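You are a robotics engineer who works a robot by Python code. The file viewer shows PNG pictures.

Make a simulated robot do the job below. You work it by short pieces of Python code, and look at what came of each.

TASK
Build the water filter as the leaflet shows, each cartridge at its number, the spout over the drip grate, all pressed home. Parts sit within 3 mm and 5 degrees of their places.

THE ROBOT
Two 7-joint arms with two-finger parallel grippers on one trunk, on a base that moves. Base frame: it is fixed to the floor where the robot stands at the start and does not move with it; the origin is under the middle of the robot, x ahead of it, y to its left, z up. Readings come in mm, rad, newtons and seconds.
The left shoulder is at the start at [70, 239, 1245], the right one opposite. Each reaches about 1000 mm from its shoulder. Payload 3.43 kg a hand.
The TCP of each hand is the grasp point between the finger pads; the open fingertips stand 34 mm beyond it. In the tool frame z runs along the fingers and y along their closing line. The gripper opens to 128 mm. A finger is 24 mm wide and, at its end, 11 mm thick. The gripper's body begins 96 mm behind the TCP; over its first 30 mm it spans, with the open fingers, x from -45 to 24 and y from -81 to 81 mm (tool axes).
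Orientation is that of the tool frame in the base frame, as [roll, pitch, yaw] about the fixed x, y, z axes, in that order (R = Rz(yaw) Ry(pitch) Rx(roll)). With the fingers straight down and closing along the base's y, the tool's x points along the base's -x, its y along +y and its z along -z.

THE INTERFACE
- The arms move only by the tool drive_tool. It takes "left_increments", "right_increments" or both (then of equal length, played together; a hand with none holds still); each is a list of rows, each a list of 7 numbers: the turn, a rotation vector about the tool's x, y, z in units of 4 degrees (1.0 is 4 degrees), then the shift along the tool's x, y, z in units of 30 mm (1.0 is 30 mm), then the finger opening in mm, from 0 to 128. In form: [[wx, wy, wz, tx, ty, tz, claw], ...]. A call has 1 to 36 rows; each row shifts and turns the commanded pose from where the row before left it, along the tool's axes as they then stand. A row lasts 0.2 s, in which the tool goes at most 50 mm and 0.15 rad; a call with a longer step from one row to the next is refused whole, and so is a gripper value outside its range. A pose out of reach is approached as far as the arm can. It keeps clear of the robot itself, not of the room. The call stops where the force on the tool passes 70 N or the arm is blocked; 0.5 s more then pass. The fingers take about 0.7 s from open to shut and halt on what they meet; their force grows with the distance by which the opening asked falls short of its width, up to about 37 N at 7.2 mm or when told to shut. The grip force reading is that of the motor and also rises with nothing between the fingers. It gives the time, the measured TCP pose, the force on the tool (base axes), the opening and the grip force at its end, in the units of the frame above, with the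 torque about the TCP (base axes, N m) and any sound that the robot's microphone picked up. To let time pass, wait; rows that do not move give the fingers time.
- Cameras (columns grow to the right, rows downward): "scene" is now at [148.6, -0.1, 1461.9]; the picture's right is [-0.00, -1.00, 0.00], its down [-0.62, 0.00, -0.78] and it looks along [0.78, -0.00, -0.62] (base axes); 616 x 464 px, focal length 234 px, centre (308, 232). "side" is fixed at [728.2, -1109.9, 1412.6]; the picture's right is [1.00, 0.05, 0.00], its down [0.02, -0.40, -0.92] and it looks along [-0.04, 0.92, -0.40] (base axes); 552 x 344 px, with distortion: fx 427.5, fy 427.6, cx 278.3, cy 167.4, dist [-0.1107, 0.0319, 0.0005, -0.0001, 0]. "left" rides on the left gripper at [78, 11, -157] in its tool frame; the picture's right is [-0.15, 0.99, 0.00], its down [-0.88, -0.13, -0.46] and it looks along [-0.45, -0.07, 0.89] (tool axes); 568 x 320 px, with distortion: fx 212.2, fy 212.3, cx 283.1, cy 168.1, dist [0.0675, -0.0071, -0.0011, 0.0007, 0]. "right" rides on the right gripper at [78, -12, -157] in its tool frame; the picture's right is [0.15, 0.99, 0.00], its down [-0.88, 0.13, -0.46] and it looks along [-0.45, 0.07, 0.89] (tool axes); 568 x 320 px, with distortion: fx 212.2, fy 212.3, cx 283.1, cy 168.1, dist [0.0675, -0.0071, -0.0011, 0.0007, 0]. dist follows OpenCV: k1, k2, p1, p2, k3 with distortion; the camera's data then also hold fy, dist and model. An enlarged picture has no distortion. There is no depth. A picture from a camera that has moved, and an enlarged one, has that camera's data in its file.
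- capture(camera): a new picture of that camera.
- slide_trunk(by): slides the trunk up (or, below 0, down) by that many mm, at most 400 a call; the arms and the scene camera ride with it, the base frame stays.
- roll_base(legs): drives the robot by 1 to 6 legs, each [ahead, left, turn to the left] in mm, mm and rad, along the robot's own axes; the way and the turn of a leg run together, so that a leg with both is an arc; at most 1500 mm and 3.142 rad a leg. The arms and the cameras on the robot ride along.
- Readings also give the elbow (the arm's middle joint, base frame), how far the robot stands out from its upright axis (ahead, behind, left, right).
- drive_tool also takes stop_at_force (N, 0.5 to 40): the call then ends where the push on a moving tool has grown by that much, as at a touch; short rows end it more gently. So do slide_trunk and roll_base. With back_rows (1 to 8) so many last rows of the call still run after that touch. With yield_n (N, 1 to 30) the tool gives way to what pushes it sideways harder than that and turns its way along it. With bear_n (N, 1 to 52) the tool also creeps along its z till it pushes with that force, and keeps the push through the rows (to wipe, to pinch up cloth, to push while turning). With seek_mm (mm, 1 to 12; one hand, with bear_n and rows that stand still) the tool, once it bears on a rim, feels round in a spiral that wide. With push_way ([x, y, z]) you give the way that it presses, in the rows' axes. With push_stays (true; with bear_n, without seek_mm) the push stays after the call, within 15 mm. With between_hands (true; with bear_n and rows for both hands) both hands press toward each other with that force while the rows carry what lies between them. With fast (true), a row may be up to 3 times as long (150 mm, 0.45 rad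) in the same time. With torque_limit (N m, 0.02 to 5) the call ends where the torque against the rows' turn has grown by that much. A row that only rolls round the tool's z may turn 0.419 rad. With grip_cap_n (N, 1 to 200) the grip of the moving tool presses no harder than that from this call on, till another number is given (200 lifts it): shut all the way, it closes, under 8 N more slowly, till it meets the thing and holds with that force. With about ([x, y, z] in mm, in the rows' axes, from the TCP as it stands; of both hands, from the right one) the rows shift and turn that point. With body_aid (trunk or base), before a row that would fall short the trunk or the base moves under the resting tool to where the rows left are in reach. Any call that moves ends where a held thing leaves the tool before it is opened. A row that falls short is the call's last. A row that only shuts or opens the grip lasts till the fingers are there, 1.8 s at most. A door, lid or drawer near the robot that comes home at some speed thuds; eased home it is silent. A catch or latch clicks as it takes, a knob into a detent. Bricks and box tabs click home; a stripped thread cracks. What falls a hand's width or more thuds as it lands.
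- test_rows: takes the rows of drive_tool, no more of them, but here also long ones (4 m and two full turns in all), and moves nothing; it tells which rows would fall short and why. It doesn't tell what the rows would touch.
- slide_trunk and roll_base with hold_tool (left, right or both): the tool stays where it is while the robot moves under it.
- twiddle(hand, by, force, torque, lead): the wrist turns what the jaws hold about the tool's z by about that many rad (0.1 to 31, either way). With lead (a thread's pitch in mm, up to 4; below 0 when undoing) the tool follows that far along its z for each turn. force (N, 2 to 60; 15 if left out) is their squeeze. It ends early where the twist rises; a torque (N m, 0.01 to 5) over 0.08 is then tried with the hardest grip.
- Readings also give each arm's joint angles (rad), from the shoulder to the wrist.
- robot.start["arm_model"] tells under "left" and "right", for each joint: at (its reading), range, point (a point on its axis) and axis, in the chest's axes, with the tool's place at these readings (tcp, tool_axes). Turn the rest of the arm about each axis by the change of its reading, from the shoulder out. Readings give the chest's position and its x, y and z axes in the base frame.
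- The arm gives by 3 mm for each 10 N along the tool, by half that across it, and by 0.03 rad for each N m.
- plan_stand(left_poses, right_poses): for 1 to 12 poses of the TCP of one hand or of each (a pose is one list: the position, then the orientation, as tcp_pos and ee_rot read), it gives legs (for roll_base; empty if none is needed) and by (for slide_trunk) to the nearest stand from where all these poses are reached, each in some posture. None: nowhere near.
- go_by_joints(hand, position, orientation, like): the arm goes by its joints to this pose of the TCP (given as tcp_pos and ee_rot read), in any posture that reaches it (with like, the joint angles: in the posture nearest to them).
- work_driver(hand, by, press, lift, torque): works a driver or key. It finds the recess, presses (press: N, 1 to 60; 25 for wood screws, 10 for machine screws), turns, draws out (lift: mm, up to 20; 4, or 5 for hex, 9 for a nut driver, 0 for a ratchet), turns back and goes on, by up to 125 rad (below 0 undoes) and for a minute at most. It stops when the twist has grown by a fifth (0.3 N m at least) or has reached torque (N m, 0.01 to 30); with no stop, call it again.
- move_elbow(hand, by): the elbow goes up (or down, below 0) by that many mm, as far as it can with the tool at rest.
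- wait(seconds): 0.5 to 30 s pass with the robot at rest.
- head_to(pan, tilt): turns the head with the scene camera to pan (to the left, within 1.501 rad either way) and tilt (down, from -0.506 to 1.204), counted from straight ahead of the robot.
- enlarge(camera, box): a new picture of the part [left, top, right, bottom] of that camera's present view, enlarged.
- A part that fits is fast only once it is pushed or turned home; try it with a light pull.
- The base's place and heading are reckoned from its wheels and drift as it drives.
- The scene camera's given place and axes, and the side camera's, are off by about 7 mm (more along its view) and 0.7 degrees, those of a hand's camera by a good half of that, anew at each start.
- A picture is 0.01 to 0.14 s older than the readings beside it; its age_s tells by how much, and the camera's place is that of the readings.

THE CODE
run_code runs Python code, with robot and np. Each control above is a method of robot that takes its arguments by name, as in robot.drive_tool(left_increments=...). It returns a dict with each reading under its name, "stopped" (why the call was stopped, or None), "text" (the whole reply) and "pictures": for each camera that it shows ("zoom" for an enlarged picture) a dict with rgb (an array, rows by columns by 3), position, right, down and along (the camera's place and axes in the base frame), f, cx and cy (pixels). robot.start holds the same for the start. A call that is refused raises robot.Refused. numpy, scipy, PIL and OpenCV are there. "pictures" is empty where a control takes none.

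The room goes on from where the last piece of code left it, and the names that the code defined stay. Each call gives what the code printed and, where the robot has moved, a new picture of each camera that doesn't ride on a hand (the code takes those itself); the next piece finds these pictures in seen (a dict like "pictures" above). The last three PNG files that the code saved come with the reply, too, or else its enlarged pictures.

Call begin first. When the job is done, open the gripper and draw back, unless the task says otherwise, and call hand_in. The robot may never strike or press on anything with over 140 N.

Request:
begin()

```text
The code runs in /workdir/runs/start0.
clock: 0.0
left_tcp_pos: [597.6, 263.0, 1086.3]
left_ee_rot: [3.141, -0.002, 3.141]
left_ft_force: [0.9, -0.7, 0.5]
left_moment: [0.0, 0.0, 0.01]
left_finger_gap: 128.1
left_grasp_force: 0.1
left_joint angles: [1.452, 0.773, -1.176, 1.808, -1.585, 1.892, -2.126]
left_elbow: [396.6, 517.5, 1219.1]
right_tcp_pos: [477.4, -208.4, 1140.2]
right_ee_rot: [-3.141, -0.001, -3.141]
right_ft_force: [-0.6, 0.0, -0.7]
right_moment: [0.02, 0.01, -0.01]
right_finger_gap: 128.3
right_grasp_force: 0.1
right_joint angles: [1.494, 0.744, -1.054, 2.161, -1.351, 1.986, -1.691]
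right_elbow: [409.0, -507.4, 1235.8]
trunk travel left (down, up): [-725.0, 215.0]
robot x, y, heading: [-2.4, 0.3, 0.001]
stands out: [652.0, 299.0, 600.0, 590.0]
chest position: [5.3, -0.4, 1243.6]
chest axes: [[1.0, 0.0, -0.0042], [0.0, 1.0, -0.0001], [0.0042, 0.0001, 1.0]]
head pan, tilt: [-0.002, 0.67]
at 0 s; pictures: scene, side
```

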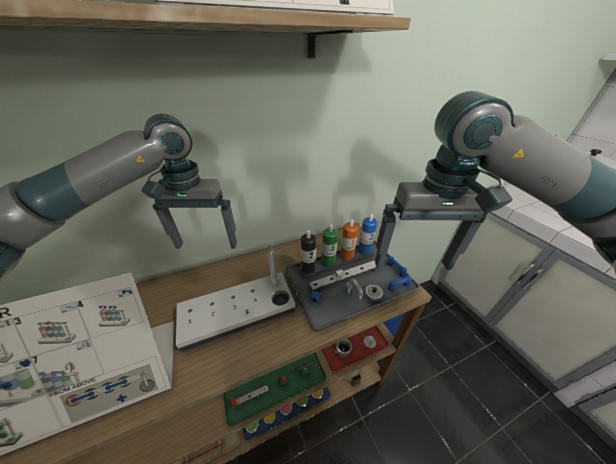

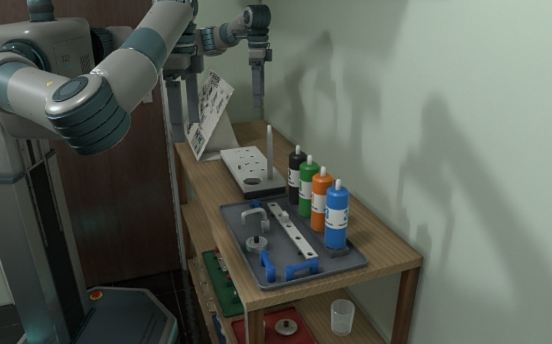

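```python
from PIL import Image
import time
print(robot.start.keys())
print(robot.start['arm_model'])
def save(p,name,scale=1):
    im=Image.fromarray(np.asarray(p['rgb']).astype(np.uint8))
    if scale!=1: im=im.resize((int(im.width*scale),int(im.height*scale)),Image.LANCZOS)
    im.save(name)
r=robot.enlarge(camera='scene',box=[0,270,180,464]); print(r['text']); save(r['pictures']['zoom'],'a.png')
r=robot.enlarge(camera='scene',box=[270,200,440,340]); save(r['pictures']['zoom'],'b.png')
r=robot.enlarge(camera='side',box=[200,110,400,300]); save(r['pictures']['zoom'],'c.png')
print({k:(v if k!='rgb' else v.shape) for k,v in r['pictures']['zoom'].items()})
```

```text
dict_keys(['stopped', 'text', 'clock', 'left_tcp_pos', 'left_ee_rot', 'left_ft_force', 'left_moment', 'left_finger_gap', 'left_grasp_force', 'left_joint angles', 'left_elbow', 'right_tcp_pos', 'right_ee_rot', 'right_ft_force', 'right_moment', 'right_finger_gap', 'right_grasp_force', 'right_joint angles', 'right_elbow', 'trunk travel left (down, up)', 'robot x, y, heading', 'stands out', 'chest position', 'chest axes', 'head pan, tilt', 'pictures', 'arm_model'])
{'left': {'at': [1.45194, 0.77405, -1.176, 1.80868, -1.58458, 1.89159, -2.12633], 'range': [[-1.15192, 2.96706], [-0.40143, 2.56563], [-2.56563, 2.56563], [0.03491, 2.51327], [-2.86234, 2.86234], [-2.00713, 2.00713], [-3.00197, 3.00197]], 'point': [[64.8, 163.1, 0.7], [64.8, 239.3, 0.7], [156.1, 329.1, -9.8], [391.5, 517.2, -24.3], [473.0, 447.5, 9.8], [587.0, 262.9, 82.8], [587.4, 262.9, 27.8]], 'axis': [[0.0, -1.0, -0.0001], [0.1144, -0.0001, 0.9934], [-0.7104, -0.699, 0.0817], [0.1615, -0.2749, -0.9478], [-0.4984, 0.8062, -0.3188], [0.8495, 0.5276, 0.0062], [-0.0072, -0.0002, 1.0]], 'slides': [False, False, False, False, False, False, False], 'tcp':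 [588.7, 263.0, -153.2], 'tool_axes': [[-1.0, -0.0002, -0.0072], [-0.0002, 1.0, 0.0002], [0.0072, 0.0002, -1.0]]}, 'right': {'at': [1.49418, 0.74264, -1.05348, 2.16142, -1.35088, 1.98601, -1.69175], 'range': [[-1.15192, 2.96706], [-0.40143, 2.56563], [-2.56563, 2.56563], [0.03491, 2.51327], [-2.86234, 2.86234], [-2.00713, 2.00713], [-3.00197, 3.00197]], 'point': [[64.8, -163.5, 0.6], [64.8, -239.6, 0.6], [159.2, -326.5, -6.3], [399.9, -508.4, -7.6], [442.7, -417.3, 42.7], [467.3, -209.4, 135.2], [467.7, -209.4, 80.2]], 'axis': [[0.0, -1.0, -0.0001], [-0.0724, 0.0001, -0.9974], [0.7348, -0.6762, -0.0534], [-0.2706, -0.3644, 0.891], [0.1075, 0.9083, 0.4042], [-0.9927, 0.1207, -0.0072], [0.0073, 0.0001, -1.0]], 'slides': [False, False, False, False, False, False, False], 'tcp': [469.0, -209.3, -100.8], 'tool_axes': [[-1.0, 0.0001, -0.0073], [0.0001, 1.0, 0.0001], [0.0073, 0.0001, -1.0]]}}
2.39 times; it has an f, cx and cy of its own
{'position': array([  728.2, -1109.9,  1412.6]), 'right': array([0.9989, 0.0473, 0.    ]), 'down': array([ 0.0189, -0.4001, -0.9163]), 'along': array([-0.0433,  0.9153, -0.4005]), 'f': 767.4, 'cx': 235.8, 'cy': 104.0, 'age_s': 0.039, 'rgb': (347, 552, 3)}
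at 0 s; pictures: a.png, b.png, c.png
```

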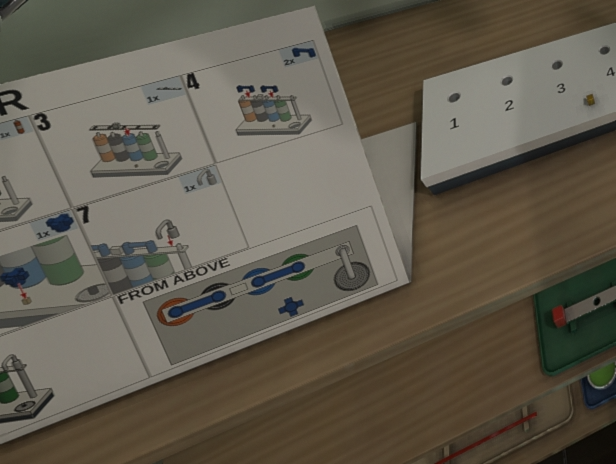

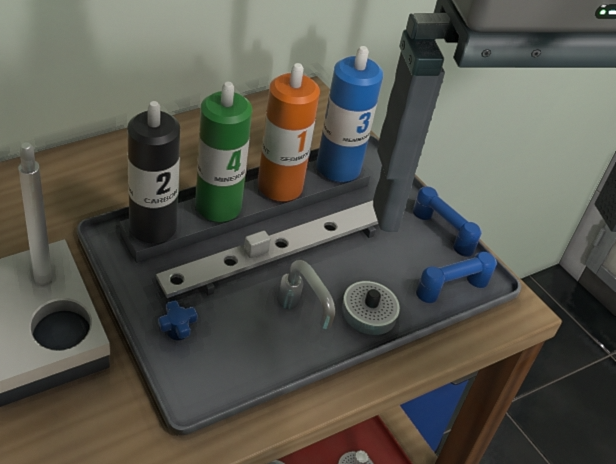

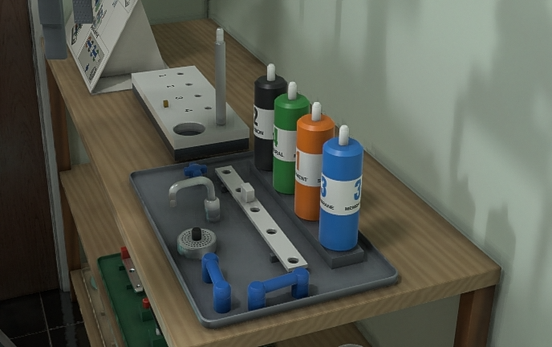

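```python
r=robot.head_to(pan=0.75,tilt=0.75); print(r['text'])
r=robot.capture(camera='scene'); save(r['pictures']['scene'],'a.png',1.5)
r=robot.capture(camera='left'); save(r['pictures']['left'],'b.png',1.5)
r=robot.capture(camera='right'); save(r['pictures']['right'],'c.png',1.5)
```

```text
clock: 1.5
left_tcp_pos: [597.9, 263.1, 1086.3]
left_ee_rot: [3.141, -0.002, 3.141]
left_ft_force: [1.1, 0.1, -0.5]
left_moment: [0.01, -0.02, -0.02]
left_finger_gap: 128.1
left_grasp_force: 0.0
left_joint angles: [1.452, 0.773, -1.176, 1.806, -1.585, 1.892, -2.128]
left_elbow: [396.6, 517.5, 1219.1]
right_tcp_pos: [477.7, -208.3, 1140.3]
right_ee_rot: [-3.141, -0.001, -3.141]
right_ft_force: [-0.6, 0.5, 0.2]
right_moment: [0.0, 0.01, 0.01]
right_finger_gap: 128.3
right_grasp_force: 0.0
right_joint angles: [1.494, 0.742, -1.054, 2.159, -1.351, 1.986, -1.693]
right_elbow: [409.0, -507.4, 1235.8]
trunk travel left (down, up): [-725.0, 215.0]
robot x, y, heading: [-2.4, 0.3, 0.001]
stands out: [653.0, 299.0, 600.0, 590.0]
chest position: [5.3, -0.4, 1243.6]
chest axes: [[1.0, 0.0, -0.0042], [0.0, 1.0, -0.0001], [0.0042, 0.0001, 1.0]]
head pan, tilt: [0.75, 0.752]
at 2 s; pictures: scene, side, a.png, b.png, c.png
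```

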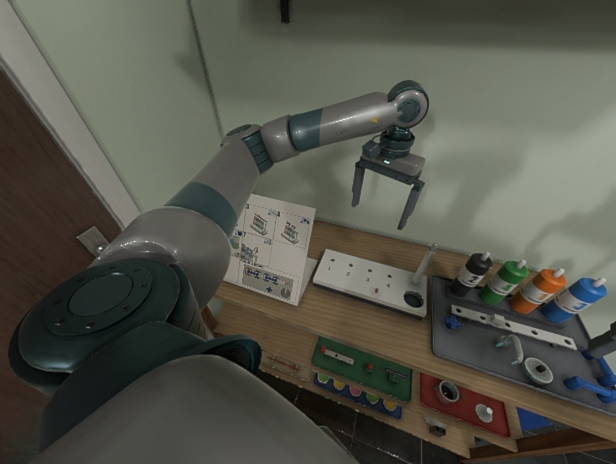

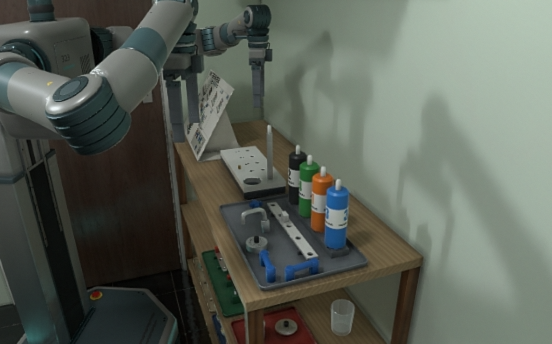

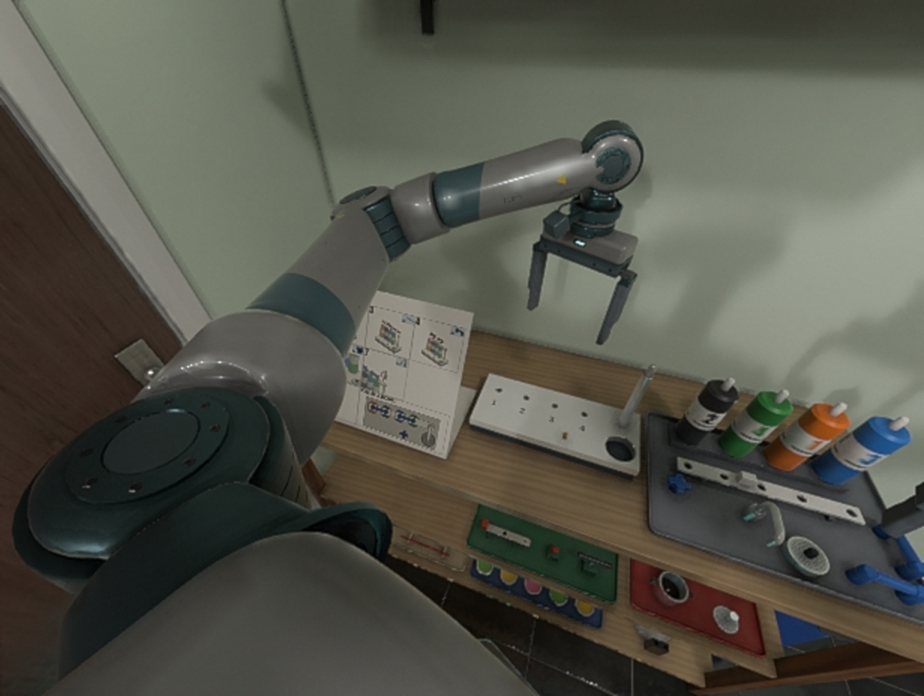

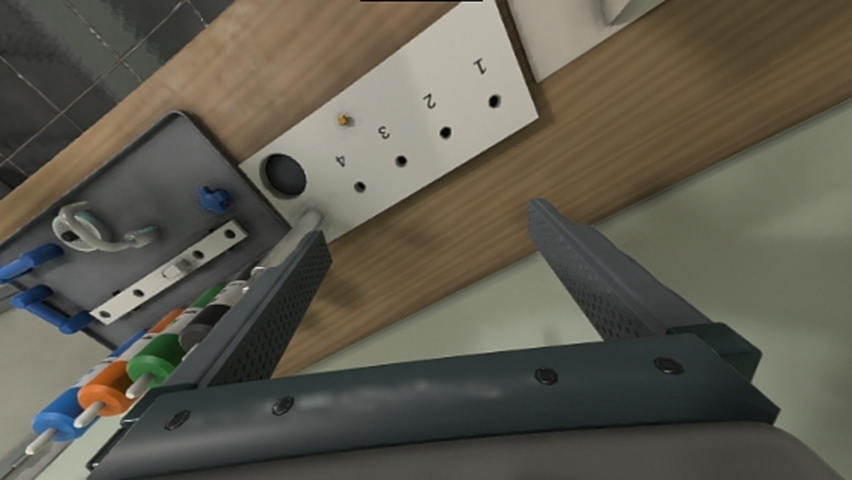

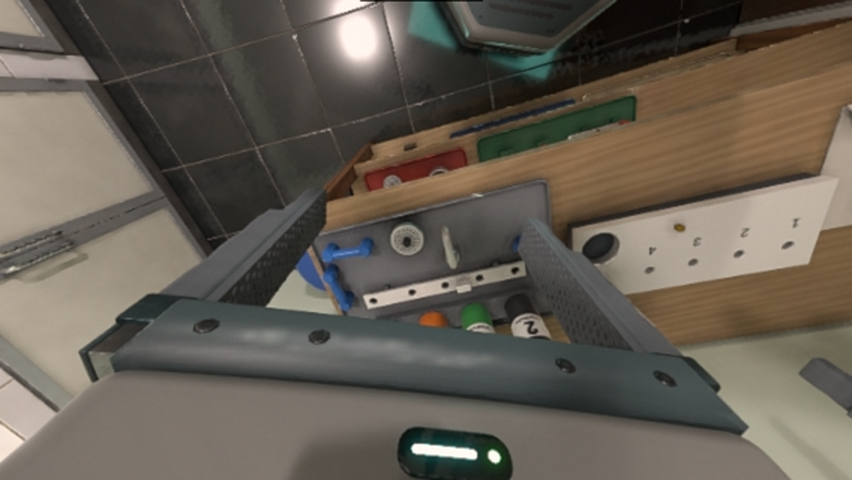

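```python
import cv2
from scipy.spatial.transform import Rotation as Rot
np.set_printoptions(precision=2,suppress=True,linewidth=160)
def ray(p,u,v):
    if p.get('dist') is not None and np.any(np.array(p['dist'])!=0):
        K=np.array([[p['f'],0,p['cx']],[0,p.get('fy',p['f']),p['cy']],[0,0,1]],float)
        xy=cv2.undistortPointsIter(np.array([[[u,v]]],float),K,np.array(p['dist'],float),None,None,(3,100,1e-9))[0,0]
    else:
        xy=((u-p['cx'])/p['f'],(v-p['cy'])/p.get('fy',p['f']))
    d=np.array(p['right'])*xy[0]+np.array(p['down'])*xy[1]+np.array(p['along'])
    return np.array(p['position'],float),d/np.linalg.norm(d)
def proj(p,X):
    d=np.atleast_2d(np.array(X,float))-np.array(p['position'])
    c=np.stack([d@np.array(p['right']),d@np.array(p['down']),d@np.array(p['along'])],1)
    K=np.array([[p['f'],0,p['cx']],[0,p.get('fy',p['f']),p['cy']],[0,0,1]],float)
    D=np.array(p['dist'],float) if p.get('dist') is not None else np.zeros(5)
    o=cv2.projectPoints(c,np.zeros(3),np.zeros(3),K,D)[0][:,0]
    return o[0] if np.ndim(X)==1 else o
def onz(p,u,v,z):
    o,d=ray(p,u,v); return o+d*(z-o[2])/d[2]
def tri(*rs):
    A=np.zeros((3,3));b=np.zeros(3)
    for o,d in rs:
        M=np.eye(3)-np.outer(d,d);A+=M;b+=M@o
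    X=np.linalg.solve(A,b)
    return X,np.array([np.linalg.norm(np.cross(X-o,d)) for o,d in rs])
S0=robot.start['pictures']['scene']; D0=robot.start['pictures']['side']
print({k:v for k,v in D0.items() if k!='rgb'})
print('post top',tri(ray(S0,270,244),ray(D0,269,126)))
print('blue tip',tri(ray(S0,372,215),ray(D0,338,180)))
print('black tip',tri(ray(S0,308,231),ray(D0,298,146)))
print('grate',tri(ray(S0,374,290),ray(D0,256,238)))
print('table corner',tri(ray(S0,431,297),ray(D0,246,304)))
print('hole',tri(ray(S0,280,298),ray(D0,252,181)))
```

```text
{'position': array([  728.2, -1109.9,  1412.6]), 'right': array([1.  , 0.05, 0.  ]), 'down': array([ 0.02, -0.4 , -0.92]), 'along': array([-0.04,  0.92, -0.4 ]), 'f': 427.5, 'cx': 278.3, 'cy': 167.4, 'fy': 427.6, 'dist': array([-0.11,  0.03,  0.  , -0.  ,  0.  ]), 'model': 'radial', 'age_s': 0.039}
post top (array([ 644.78,  105.86, 1017.59]), array([3.06, 3.06]))
blue tip (array([ 822.8 , -225.49,  997.53]), array([0.46, 0.46]))
black tip (array([731.93,  -2.28, 995.93]), array([2.67, 2.67]))
grate (array([ 630.69, -218.81,  831.12]), array([0.26, 0.26]))
table corner (array([ 627.75, -417.41,  796.11]), array([0.04, 0.04]))
hole (array([590.59,  86.07, 842.28]), array([1.14, 1.14]))
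at 2 s; pictures: none, as the robot has not moved
```

```python
for nm,(u,v) in dict(edgeR=(431,297),edgeL=(130,445),leafBR=(170,389),backL=(140,279),backR=(300,239),baseFL=(177,349),baseFR=(297,312)).items():
    print(nm,onz(S0,u,v,797))
r=robot.head_to(pan=0.3,tilt=0.9)
r=robot.capture(camera='scene'); save(r['pictures']['scene'],'a.png',1.5)
```

```text
edgeR [ 627.15 -416.84  797.  ]
edgeL [254.76 378.38 797.  ]
leafBR [358.39 340.82 797.  ]
backL [707.21 609.6  797.  ]
backR [930.43  33.09 797.  ]
baseFL [455.93 365.91 797.  ]
baseFR [571.34  33.89 797.  ]
at 3 s; pictures: scene, side, a.png
```

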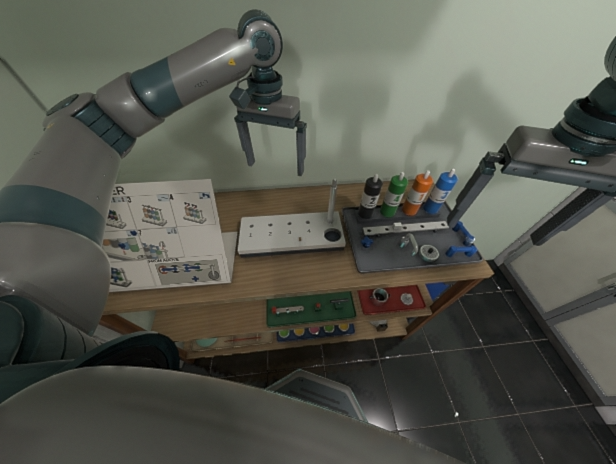

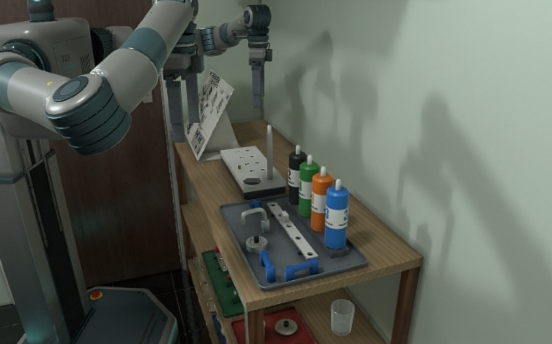

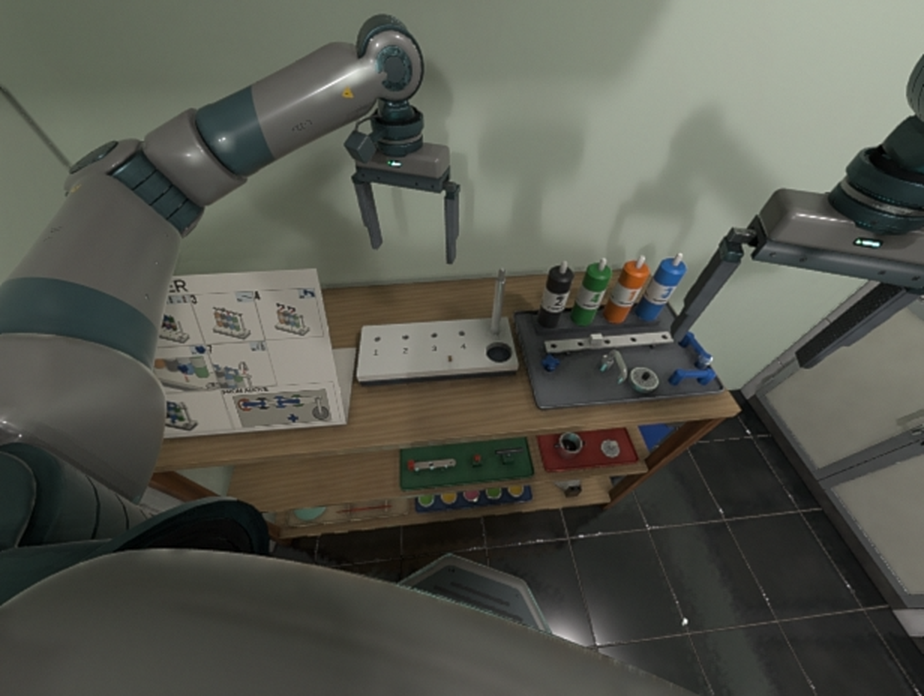

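```python
ST={}
def upd(r):
    for k,v in r.items():
        if k not in('pictures',): ST[k]=v
    return r
def Rm(e): return Rot.from_euler('xyz',e).as_matrix()
def pose(h): return np.array(ST[h+'_tcp_pos'],float),Rm(ST[h+'_ee_rot'])
GR={'left':128,'right':128}
def brief(r,h):
    p,R=pose(h)
    print(h,'t',r.get('clock'),'stop',r.get('stopped'),'pos',p,'rot',np.array(ST[h+'_ee_rot']).round(3).tolist(),'F',np.array(ST[h+'_ft_force']),'M',np.array(ST[h+'_moment']),'gap',ST[h+'_finger_gap'],'gf',ST[h+'_grasp_force'])
    known=('clock','left_','right_','trunk travel','robot x','stands out','chest ','head pan')
    ex=[l for l in r['text'].split('\n') if l.strip() and not l.startswith(known)]
    if ex: print('   >>',' | '.join(ex))
def mkrows(p0,R0,p1,R1,g,step=25,astep=0.1,n=None):
    rv=Rot.from_matrix(R0.T@R1).as_rotvec()
    if n is None: n=int(max(1,np.ceil(np.linalg.norm(p1-p0)/step),np.ceil(np.linalg.norm(rv)/astep)))
    rows=[];R=R0.copy();dR=Rot.from_rotvec(rv/n).as_matrix()
    for i in range(n):
        t=R.T@(p1-p0)/n
        rows.append([*(np.degrees(rv/n)/4),*(t/30),g]); R=R@dR
    return [[float(x) for x in r] for r in rows]
def drive(h,rows,quiet=False,**kw):
    for i in range(0,len(rows),36):
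        r=upd(robot.drive_tool(**{h+'_increments':rows[i:i+36]},**kw))
        if r['stopped']: break
    if not quiet or r['stopped']: brief(r,h)
    return r
def goto(h,p1=None,R1=None,g=None,step=25,astep=0.1,quiet=False,still=0,**kw):
    p0,R0=pose(h)
    p1=p0 if p1 is None else np.array(p1,float); R1=R0 if R1 is None else R1
    if g is not None: GR[h]=g
    rows=mkrows(p0,R0,p1,R1,GR[h],step,astep)+[[0,0,0,0,0,0,GR[h]]]*still
    return drive(h,rows,quiet,**kw)
def grip(h,g,n=2,**kw):
    GR[h]=g
    return drive(h,[[0,0,0,0,0,0,g]]*n,**kw)
def Rz(a): return Rot.from_rotvec([0,0,a]).as_matrix()
RD=np.diag([-1.,1,-1])
upd(robot.wait(seconds=0.5))
goto('left',[400,263,1170],RD)
r=upd(robot.roll_base(legs=[[0,0,0.438]])); print(r['text'])
upd(robot.head_to(pan=0.3,tilt=0.75))
```

```text
left t 6.4 stop None pos [ 398.1  263.7 1170.7] rot [3.141, -0.002, 3.141] F [ 0.2 -0.3 -0.2] M [ 0.02 -0.02  0.  ] gap 128.1 gf 0.1
   >> left joints allow a turn about the tool's z of: [1.396, -4.887]
clock: 12.1
left_tcp_pos: [271.3, 392.9, 1172.1]
left_ee_rot: [3.141, -0.004, -2.76]
left_ft_force: [0.4, 0.3, -0.5]
left_moment: [-0.01, 0.02, 0.02]
left_finger_gap: 128.1
left_grasp_force: 0.1
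left_joint angles: [1.754, 0.979, -1.229, 2.358, -1.136, 1.834, -1.686]
left_elbow: [87.7, 657.8, 1308.6]
right_tcp_pos: [523.0, -15.5, 1140.0]
right_ee_rot: [3.14, -0.002, -2.759]
right_ft_force: [-0.3, -0.2, 0.0]
right_moment: [0.03, 0.02, 0.01]
right_finger_gap: 128.3
right_grasp_force: 0.0
right_joint angles: [1.477, 0.74, -1.044, 2.162, -1.361, 1.991, -1.693]
right_elbow: [567.0, -317.8, 1232.1]
trunk travel left (down, up): [-729.0, 211.0]
robot x, y, heading: [-1.5, -0.7, 0.381]
stands out: [524.0, 299.0, 655.0, 589.0]
chest position: [3.9, 2.4, 1249.0]
chest axes: [[0.9276, 0.3734, -0.0036], [-0.3735, 0.9276, -0.0003], [0.0032, 0.0016, 1.0]]
head pan, tilt: [0.3, 0.901]
stops so far: 1
stopped in leg 1: the robot was blocked (the scanner: something stands in an arm's way); the commanded pose is now the measured one
at 13 s; pictures: scene, side
```

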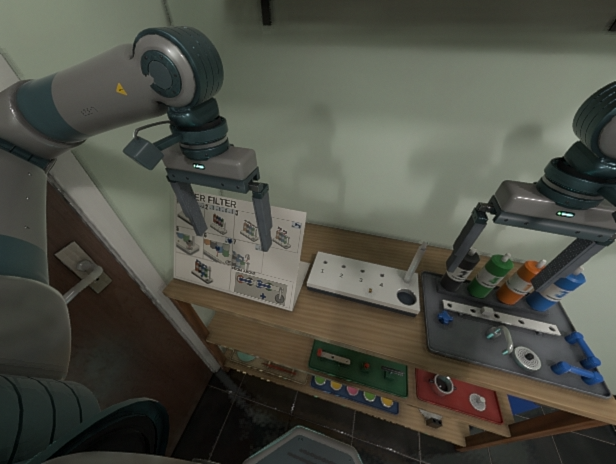

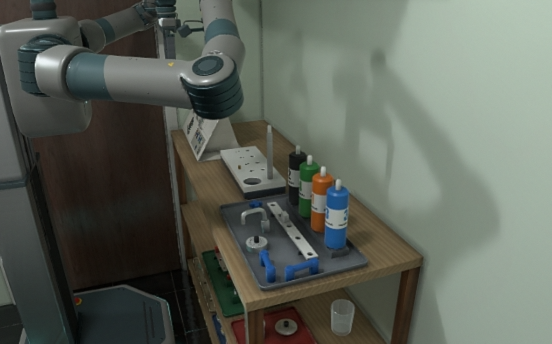

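```python
r=robot.enlarge(camera='scene',box=[165,185,325,310]); save(r['pictures']['zoom'],'a.png',1.5)
r=robot.capture(camera='left'); save(r['pictures']['left'],'b.png',1.5)
r=upd(robot.head_to(pan=1.1,tilt=0.3)); print(r['text'])
```

```text
clock: 14.8
left_tcp_pos: [271.3, 393.0, 1172.1]
left_ee_rot: [3.141, -0.004, -2.76]
left_ft_force: [-0.2, 0.5, -0.7]
left_moment: [0.0, -0.01, 0.03]
left_finger_gap: 128.1
left_grasp_force: 0.0
left_joint angles: [1.754, 0.979, -1.229, 2.358, -1.136, 1.834, -1.686]
left_elbow: [87.7, 657.8, 1308.6]
right_tcp_pos: [523.0, -15.5, 1140.0]
right_ee_rot: [3.14, -0.002, -2.759]
right_ft_force: [-0.6, -0.2, -0.6]
right_moment: [0.0, -0.02, -0.04]
right_finger_gap: 128.3
right_grasp_force: 0.0
right_joint angles: [1.477, 0.74, -1.044, 2.161, -1.361, 1.991, -1.693]
right_elbow: [567.0, -317.8, 1232.1]
trunk travel left (down, up): [-729.0, 211.0]
robot x, y, heading: [-1.5, -0.7, 0.381]
stands out: [524.0, 299.0, 655.0, 589.0]
chest position: [3.8, 2.5, 1248.9]
chest axes: [[0.9276, 0.3735, -0.0036], [-0.3735, 0.9276, -0.0003], [0.0032, 0.0016, 1.0]]
head pan, tilt: [1.1, 0.302]
stops so far: 1
at 15 s; pictures: scene, side, a.png, b.png
```

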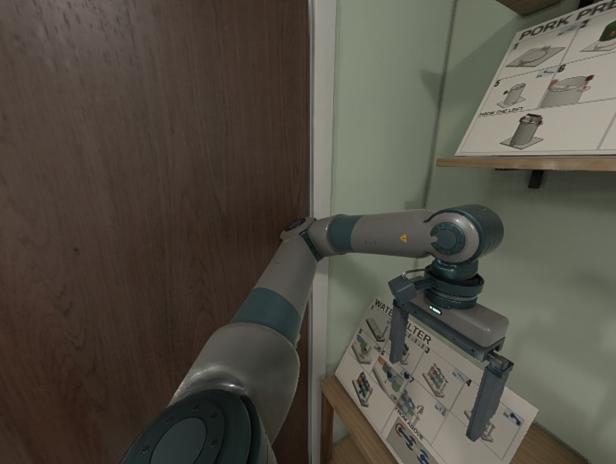

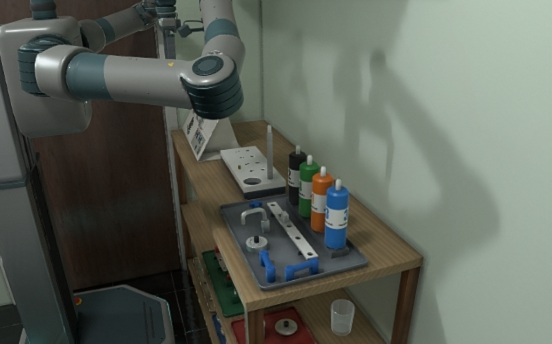

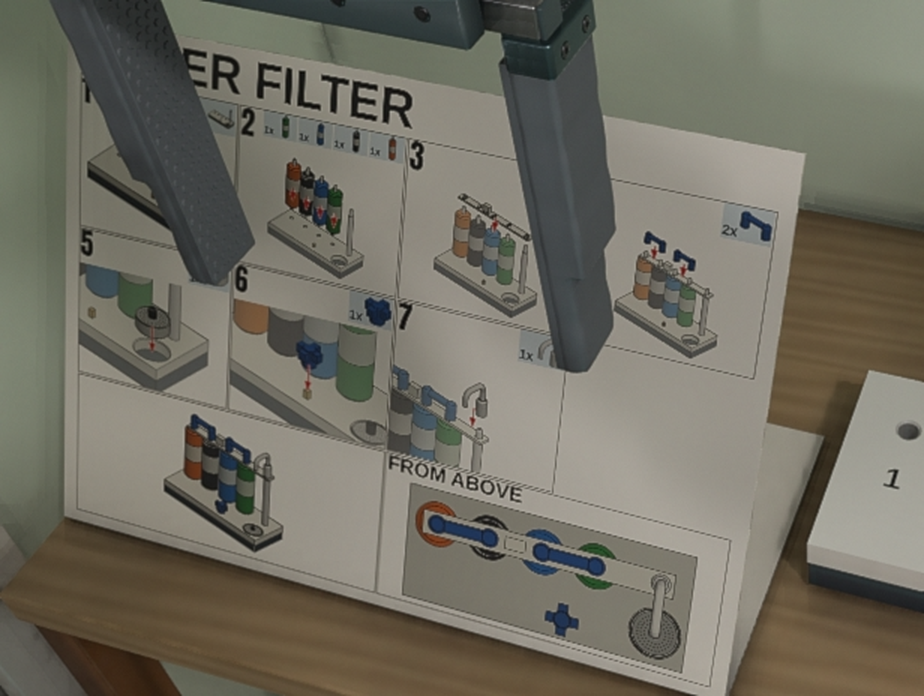

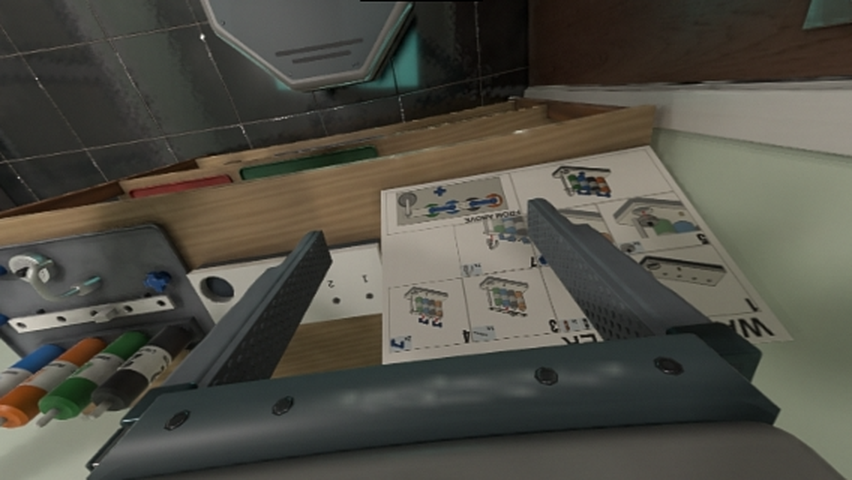

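```python
r=upd(robot.roll_base(legs=[[0,-130,0]])); print(r['stopped'],ST['robot x, y, heading'])
r=upd(robot.move_elbow(hand='left',by=-150)); print(r['stopped'],ST['left_elbow'],ST['stands out'])
r=upd(robot.head_to(pan=0.5,tilt=0.7))
r=robot.capture(camera='scene'); S=r['pictures']['scene']
```

```text
None [48.7, -116.4, 0.378]
None [165.3, 535.7, 1256.1] [524.0, 299.0, 644.0, 589.0]
at 19 s; pictures: scene, side
```

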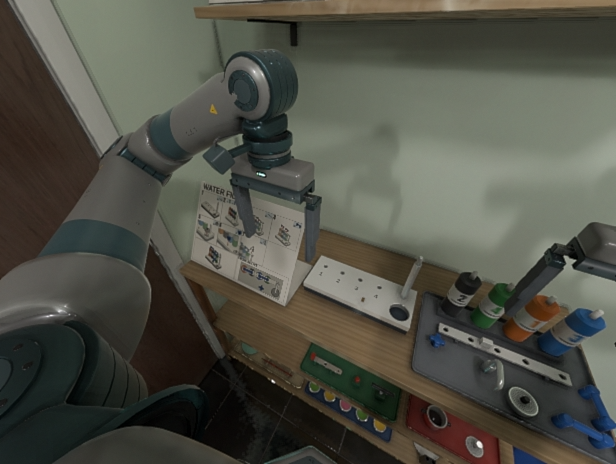

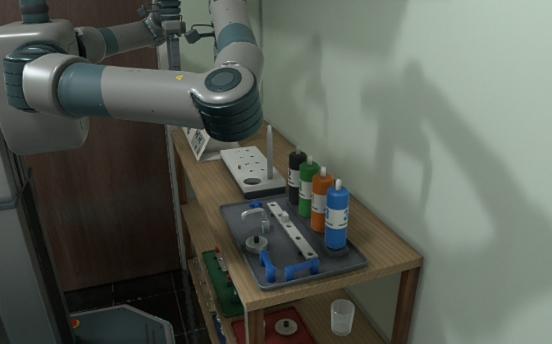

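```python
p,R=pose('left'); print(p)
goto('left',p+[-10,0,90])
r=robot.capture(camera='scene'); S=r['pictures']['scene']; save(S,'a.png')
r=robot.enlarge(camera='scene',box=[185,175,315,310]); save(r['pictures']['zoom'],'b.png',1.6)
```

```text
[ 321.4  270.9 1170.9]
left t 20.7 stop None pos [ 311.8  270.2 1260.1] rot [3.141, -0.004, -2.76] F [-0.2 -0.1  0.6] M [-0.01 -0.01  0.  ] gap 128.1 gf 0.0
   >> left joints allow a turn about the tool's z of: [1.222, -5.236] | stops so far: 1
at 21 s; pictures: scene, side, a.png, b.png
```

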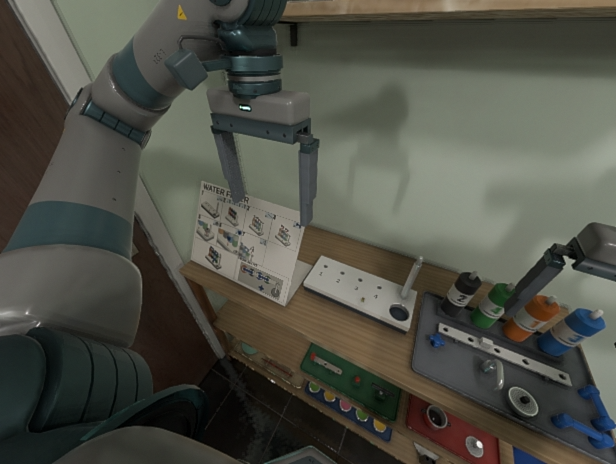

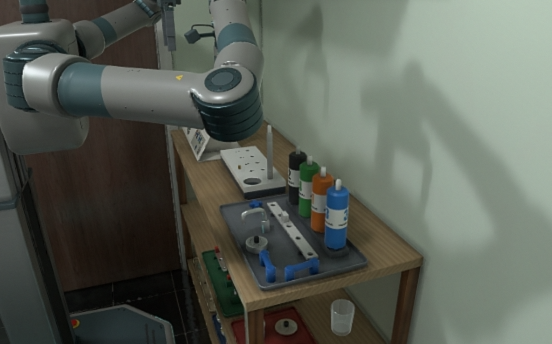

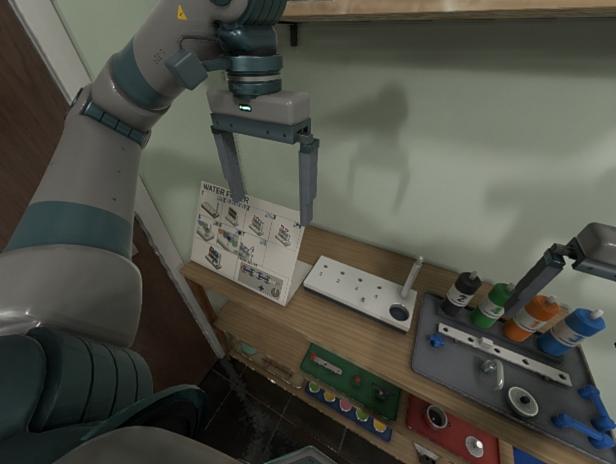

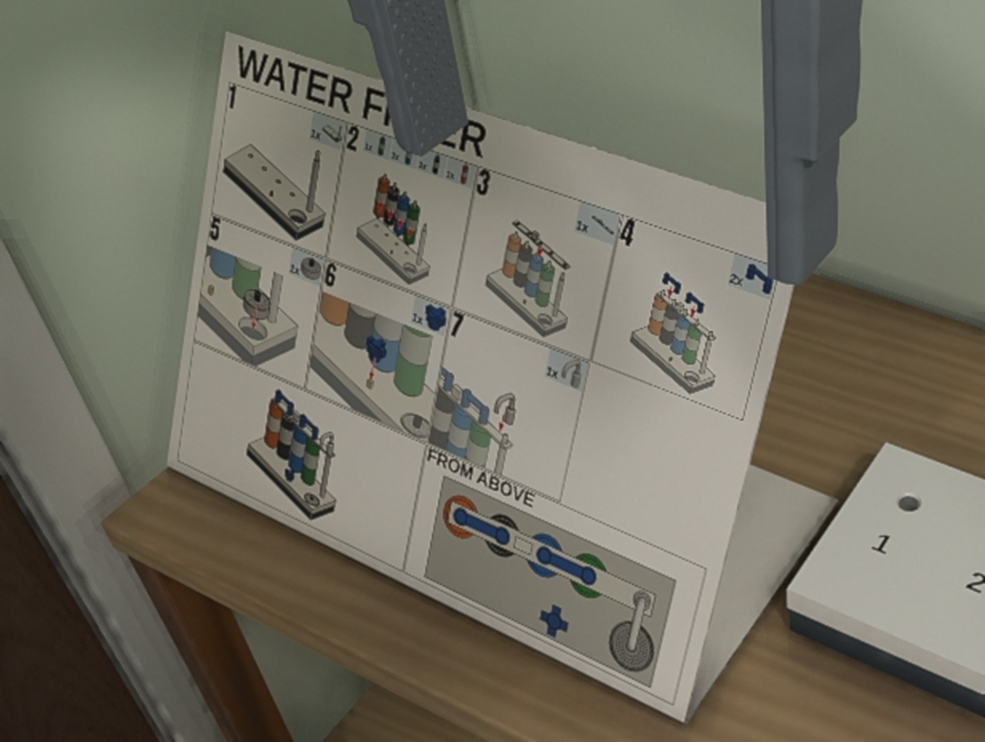

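```python
r=robot.enlarge(camera='scene',box=[190,185,270,245]); save(r['pictures']['zoom'],'a.png',1.6); print(r['text'])
r=robot.enlarge(camera='scene',box=[230,205,310,265]); save(r['pictures']['zoom'],'b.png',1.6)
r=robot.enlarge(camera='scene',box=[200,240,295,308]); save(r['pictures']['zoom'],'c.png',1.6)
```

```text
7.70 times; it has an f, cx and cy of its own
at 21 s; pictures: a.png, b.png, c.png
```

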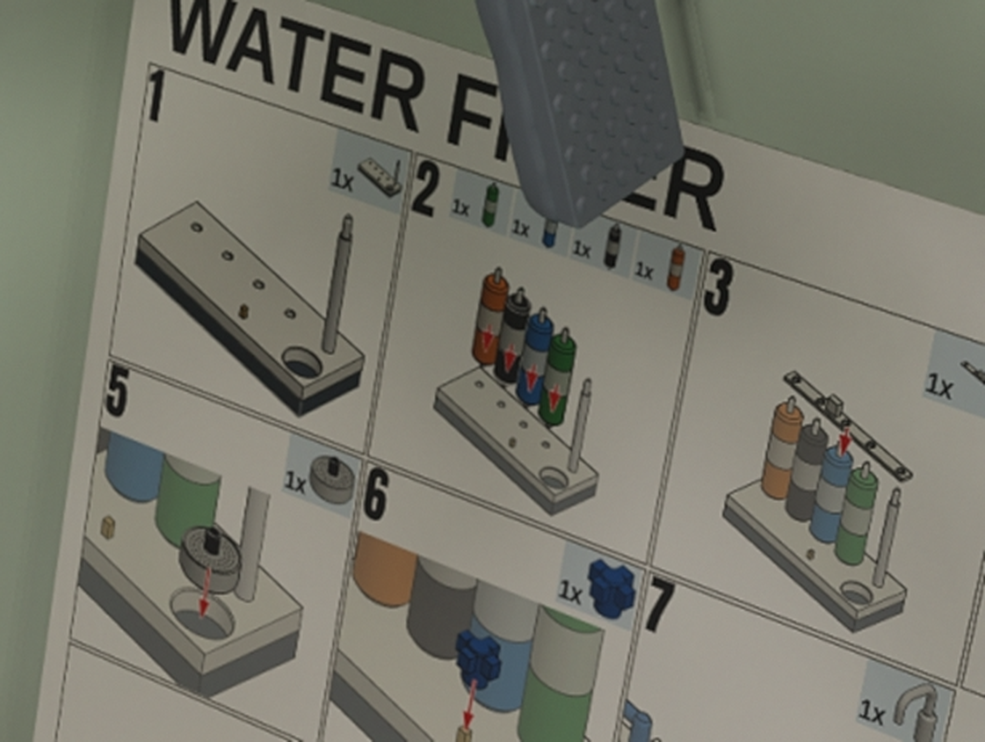

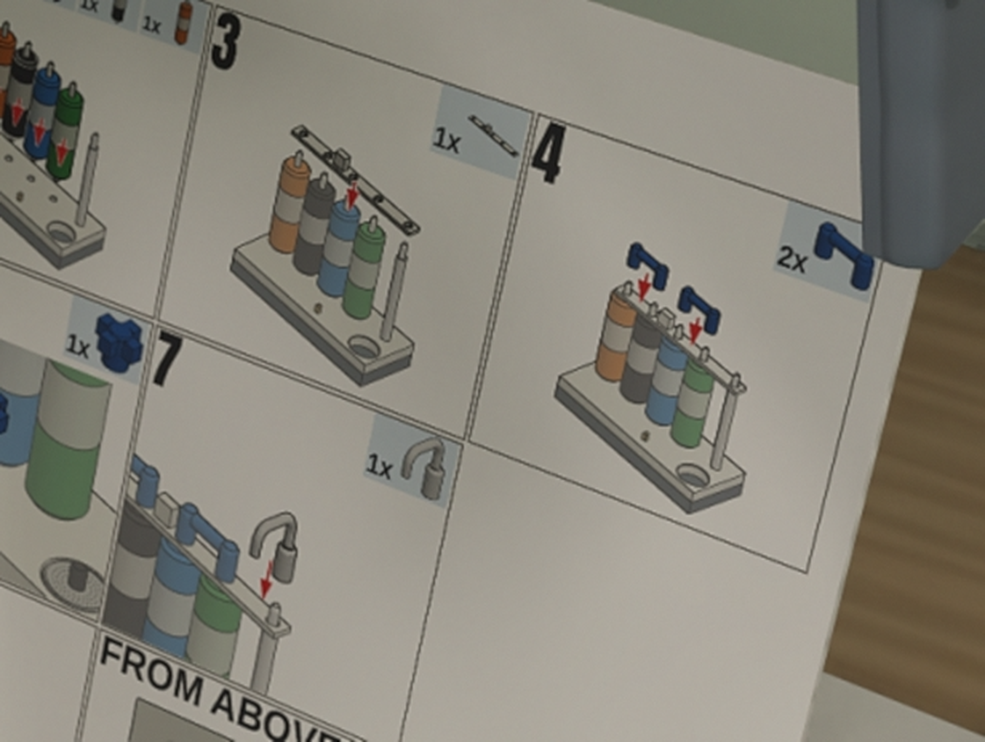

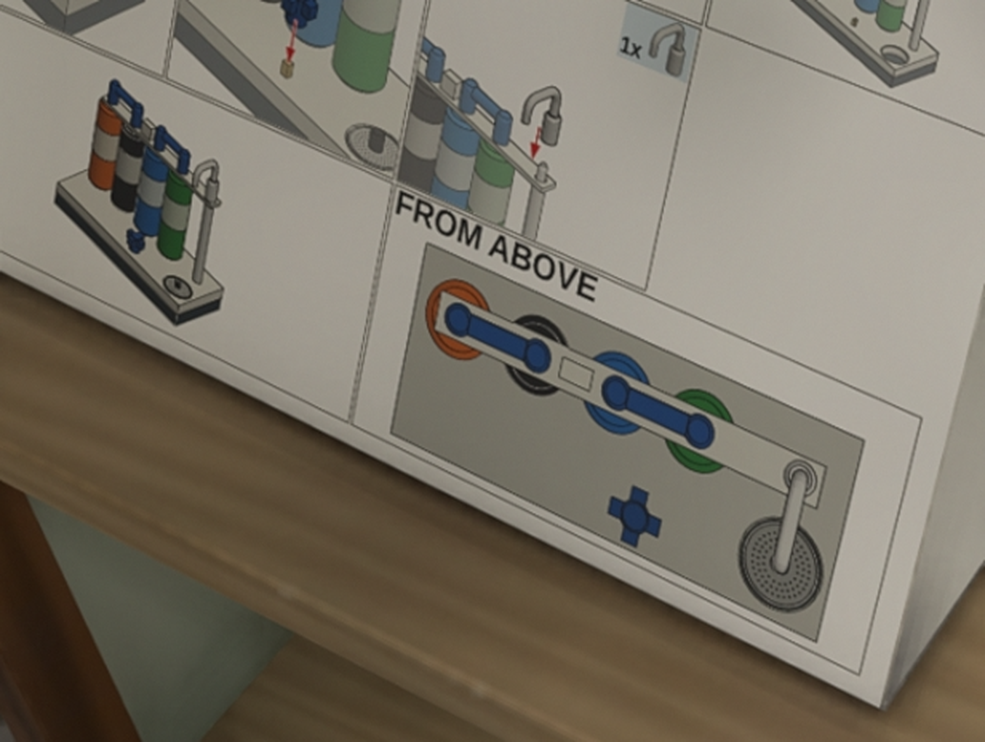

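```python
A=0.438; RT=Rz(A)
def T(f,l,z): return RT@np.array([f,l,z],float)
def toT(X): return RT.T@np.array(X,float)
r=upd(robot.head_to(pan=0.0,tilt=0.7))
S=robot.capture(camera='scene')['pictures']['scene']; save(S,'a.png',1.5)
for nm,(u,v,z) in dict(h1=(190,310,835),h4=(250,292,835),well=(280,298,835),post=(270,244,1018),blk=(308,231,996),grn=(332,225,996),org=(352,220,996),blu=(372,215,996),knob=(316,296,830),grate=(374,290,831),block=(340,272,835),l1=(398,282,835),l2=(397,265,835),spout=(352,282,860)).items():
    print(nm,toT(onz(S0,u,v,z)))
print(toT(pose('right')[0]),toT(pose('left')[0]))
```

```text
h1 [653.43  87.35 835.  ]
h4 [641.21 -93.62 835.  ]
well [ 577.89 -173.93  835.  ]
post [ 632.95 -178.07 1018.  ]
blk [ 665.84 -313.53  996.  ]
grn [ 660.89 -399.1   996.  ]
org [ 656.51 -474.9   996.  ]
blu [ 651.88 -555.15  996.  ]
knob [ 539.18 -282.39  830.  ]
grate [ 478.12 -465.66  831.  ]
block [ 590.21 -403.    835.  ]
l1 [ 468.14 -557.35  835.  ]
l2 [ 530.52 -608.73  835.  ]
spout [ 518.58 -402.32  860.  ]
[ 460.77 -365.75 1139.7 ] [ 396.15  114.49 1261.8 ]
at 22 s; pictures: scene, side, a.png
```

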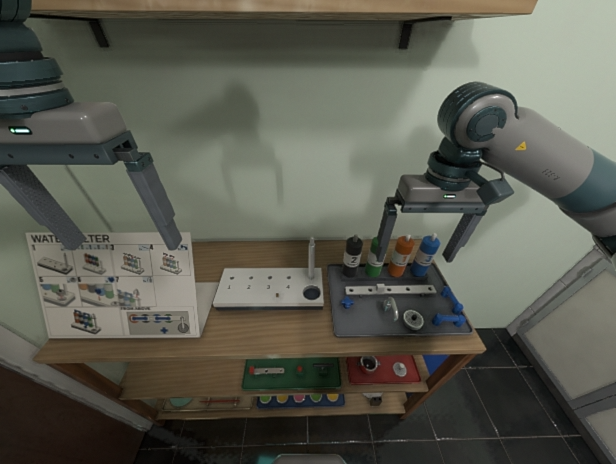

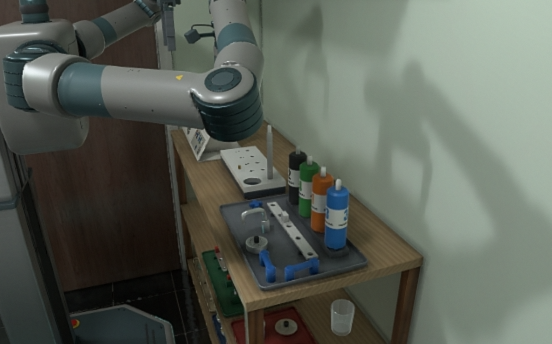

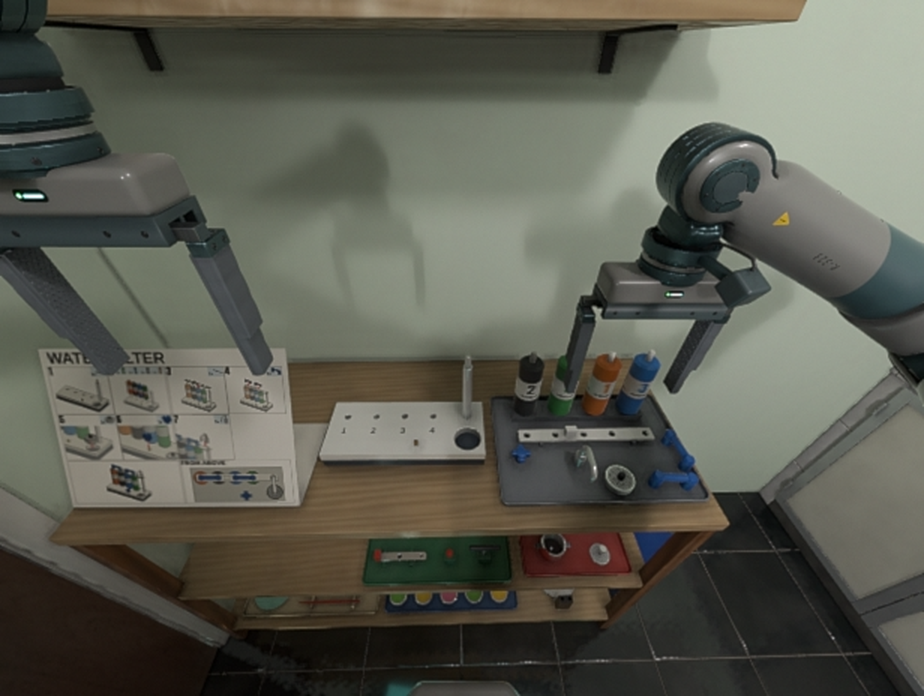

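```python
A=0.37; RT=Rz(A)
X,e=tri(ray(S,532,14),ray(S0,409,29)); print('shelf corner',toT(X),e)
X,e=tri(ray(S,403,48),ray(S0,311,57)); print('bracket',toT(X),e)
for nm,(u,v,z) in dict(h1=(232,278,835),h4=(289,277,835),well=(312,293,835),post=(312,238,1018),blk=(355,236,996),blu=(434,235,996),back=(280,241,797)).items():
    print(nm,toT(onz(S,u,v,z)))
print(toT(pose('right')[0]),toT(pose('left')[0]), toT([*ST['robot x, y, heading'][:2],0]))
def RW(yaw,tilt=0):
    # fingers down; yaw about z in the table frame (0: camera toward robot, +pi/2: camera on the right); tilt about tool y
    return RT@Rz(yaw)@RD@Rot.from_rotvec([0,tilt,0]).as_matrix()
p0,R0=pose('right')
r=robot.test_rows(right_increments=mkrows(p0,R0,T(600,-150,1100),RW(np.pi/2),128,50,0.15)); print(r['text'])
```

```text
shelf corner [ 620.27 -449.7  1485.04] [0.68 0.68]
bracket [ 868.17 -347.47 1436.12] [0.35 0.35]
h1 [644.28 134.32 835.  ]
h4 [651.1  -57.22 835.  ]
well [ 588.24 -134.97  835.  ]
post [ 645.3  -132.88 1018.  ]
blk [ 680.7  -263.07  996.  ]
blu [ 688.56 -503.68  996.  ]
back [871.47  -0.77 797.  ]
[ 484.56 -333.6  1139.7 ] [ 387.46  141.14 1261.8 ] [   3.31 -126.13    0.  ]
right hand would fall short: row 9, 10, 11 (row 9: joint 7 at its end (1 is at the shoulder); short by 4.0 mm and 0.017 rad; another posture of the arm reaches the last pose; with body_aid the robot looks for a place from which the rows are in reach)
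at 22 s; pictures: scene, side
```

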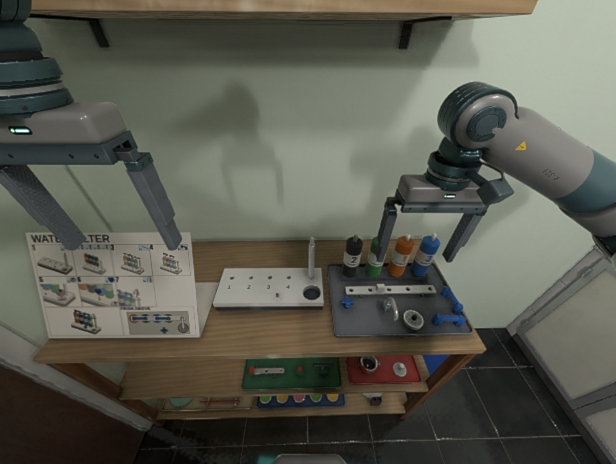

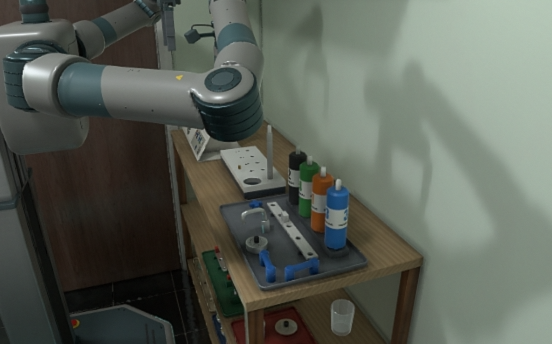

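```python
goto('right',T(560,-200,1130),RW(-np.pi/2))
goto('right',T(600,0,1060),RW(-np.pi/2))
print(ST['right_joint angles'],toT(ST['right_elbow']))
P=robot.capture(camera='right')['pictures']['right']; save(P,'a.png',2)
print({k:v for k,v in P.items() if k!='rgb'})
```

```text
right t 26.4 stop None pos [ 592.2   15.4 1130.2] rot [-3.136, 0.002, 1.942] F [-0.7  0.6 -0.1] M [-0.01 -0.01  0.04] gap 128.3 gf 0.1
   >> right joints allow a turn about the tool's z of: [3.665, -2.793] | stops so far: 1
right t 28.8 stop None pos [ 559.2  216.6 1060.7] rot [-3.141, 0.006, 1.942] F [0.4 0.4 0.1] M [ 0.01 -0.01 -0.03] gap 128.3 gf 0.0
   >> right joints allow a turn about the tool's z of: [3.142, -2.793] | stops so far: 1
[1.653, -0.012, -1.553, 1.36, -1.501, 1.606, -0.187] [ 500.34 -326.1  1287.2 ]
{'position': array([ 520.1,  286.4, 1216. ]), 'right': array([0.87, 0.49, 0.  ]), 'down': array([ 0.44, -0.77,  0.46]), 'along': array([ 0.23, -0.4 , -0.89]), 'f': 212.2, 'cx': 283.1, 'cy': 168.1, 'fy': 212.3, 'dist': array([ 0.07, -0.01, -0.  ,  0.  ,  0.  ]), 'model': 'radial', 'age_s': 0.033}
at 29 s; pictures: scene, side, a.png
```

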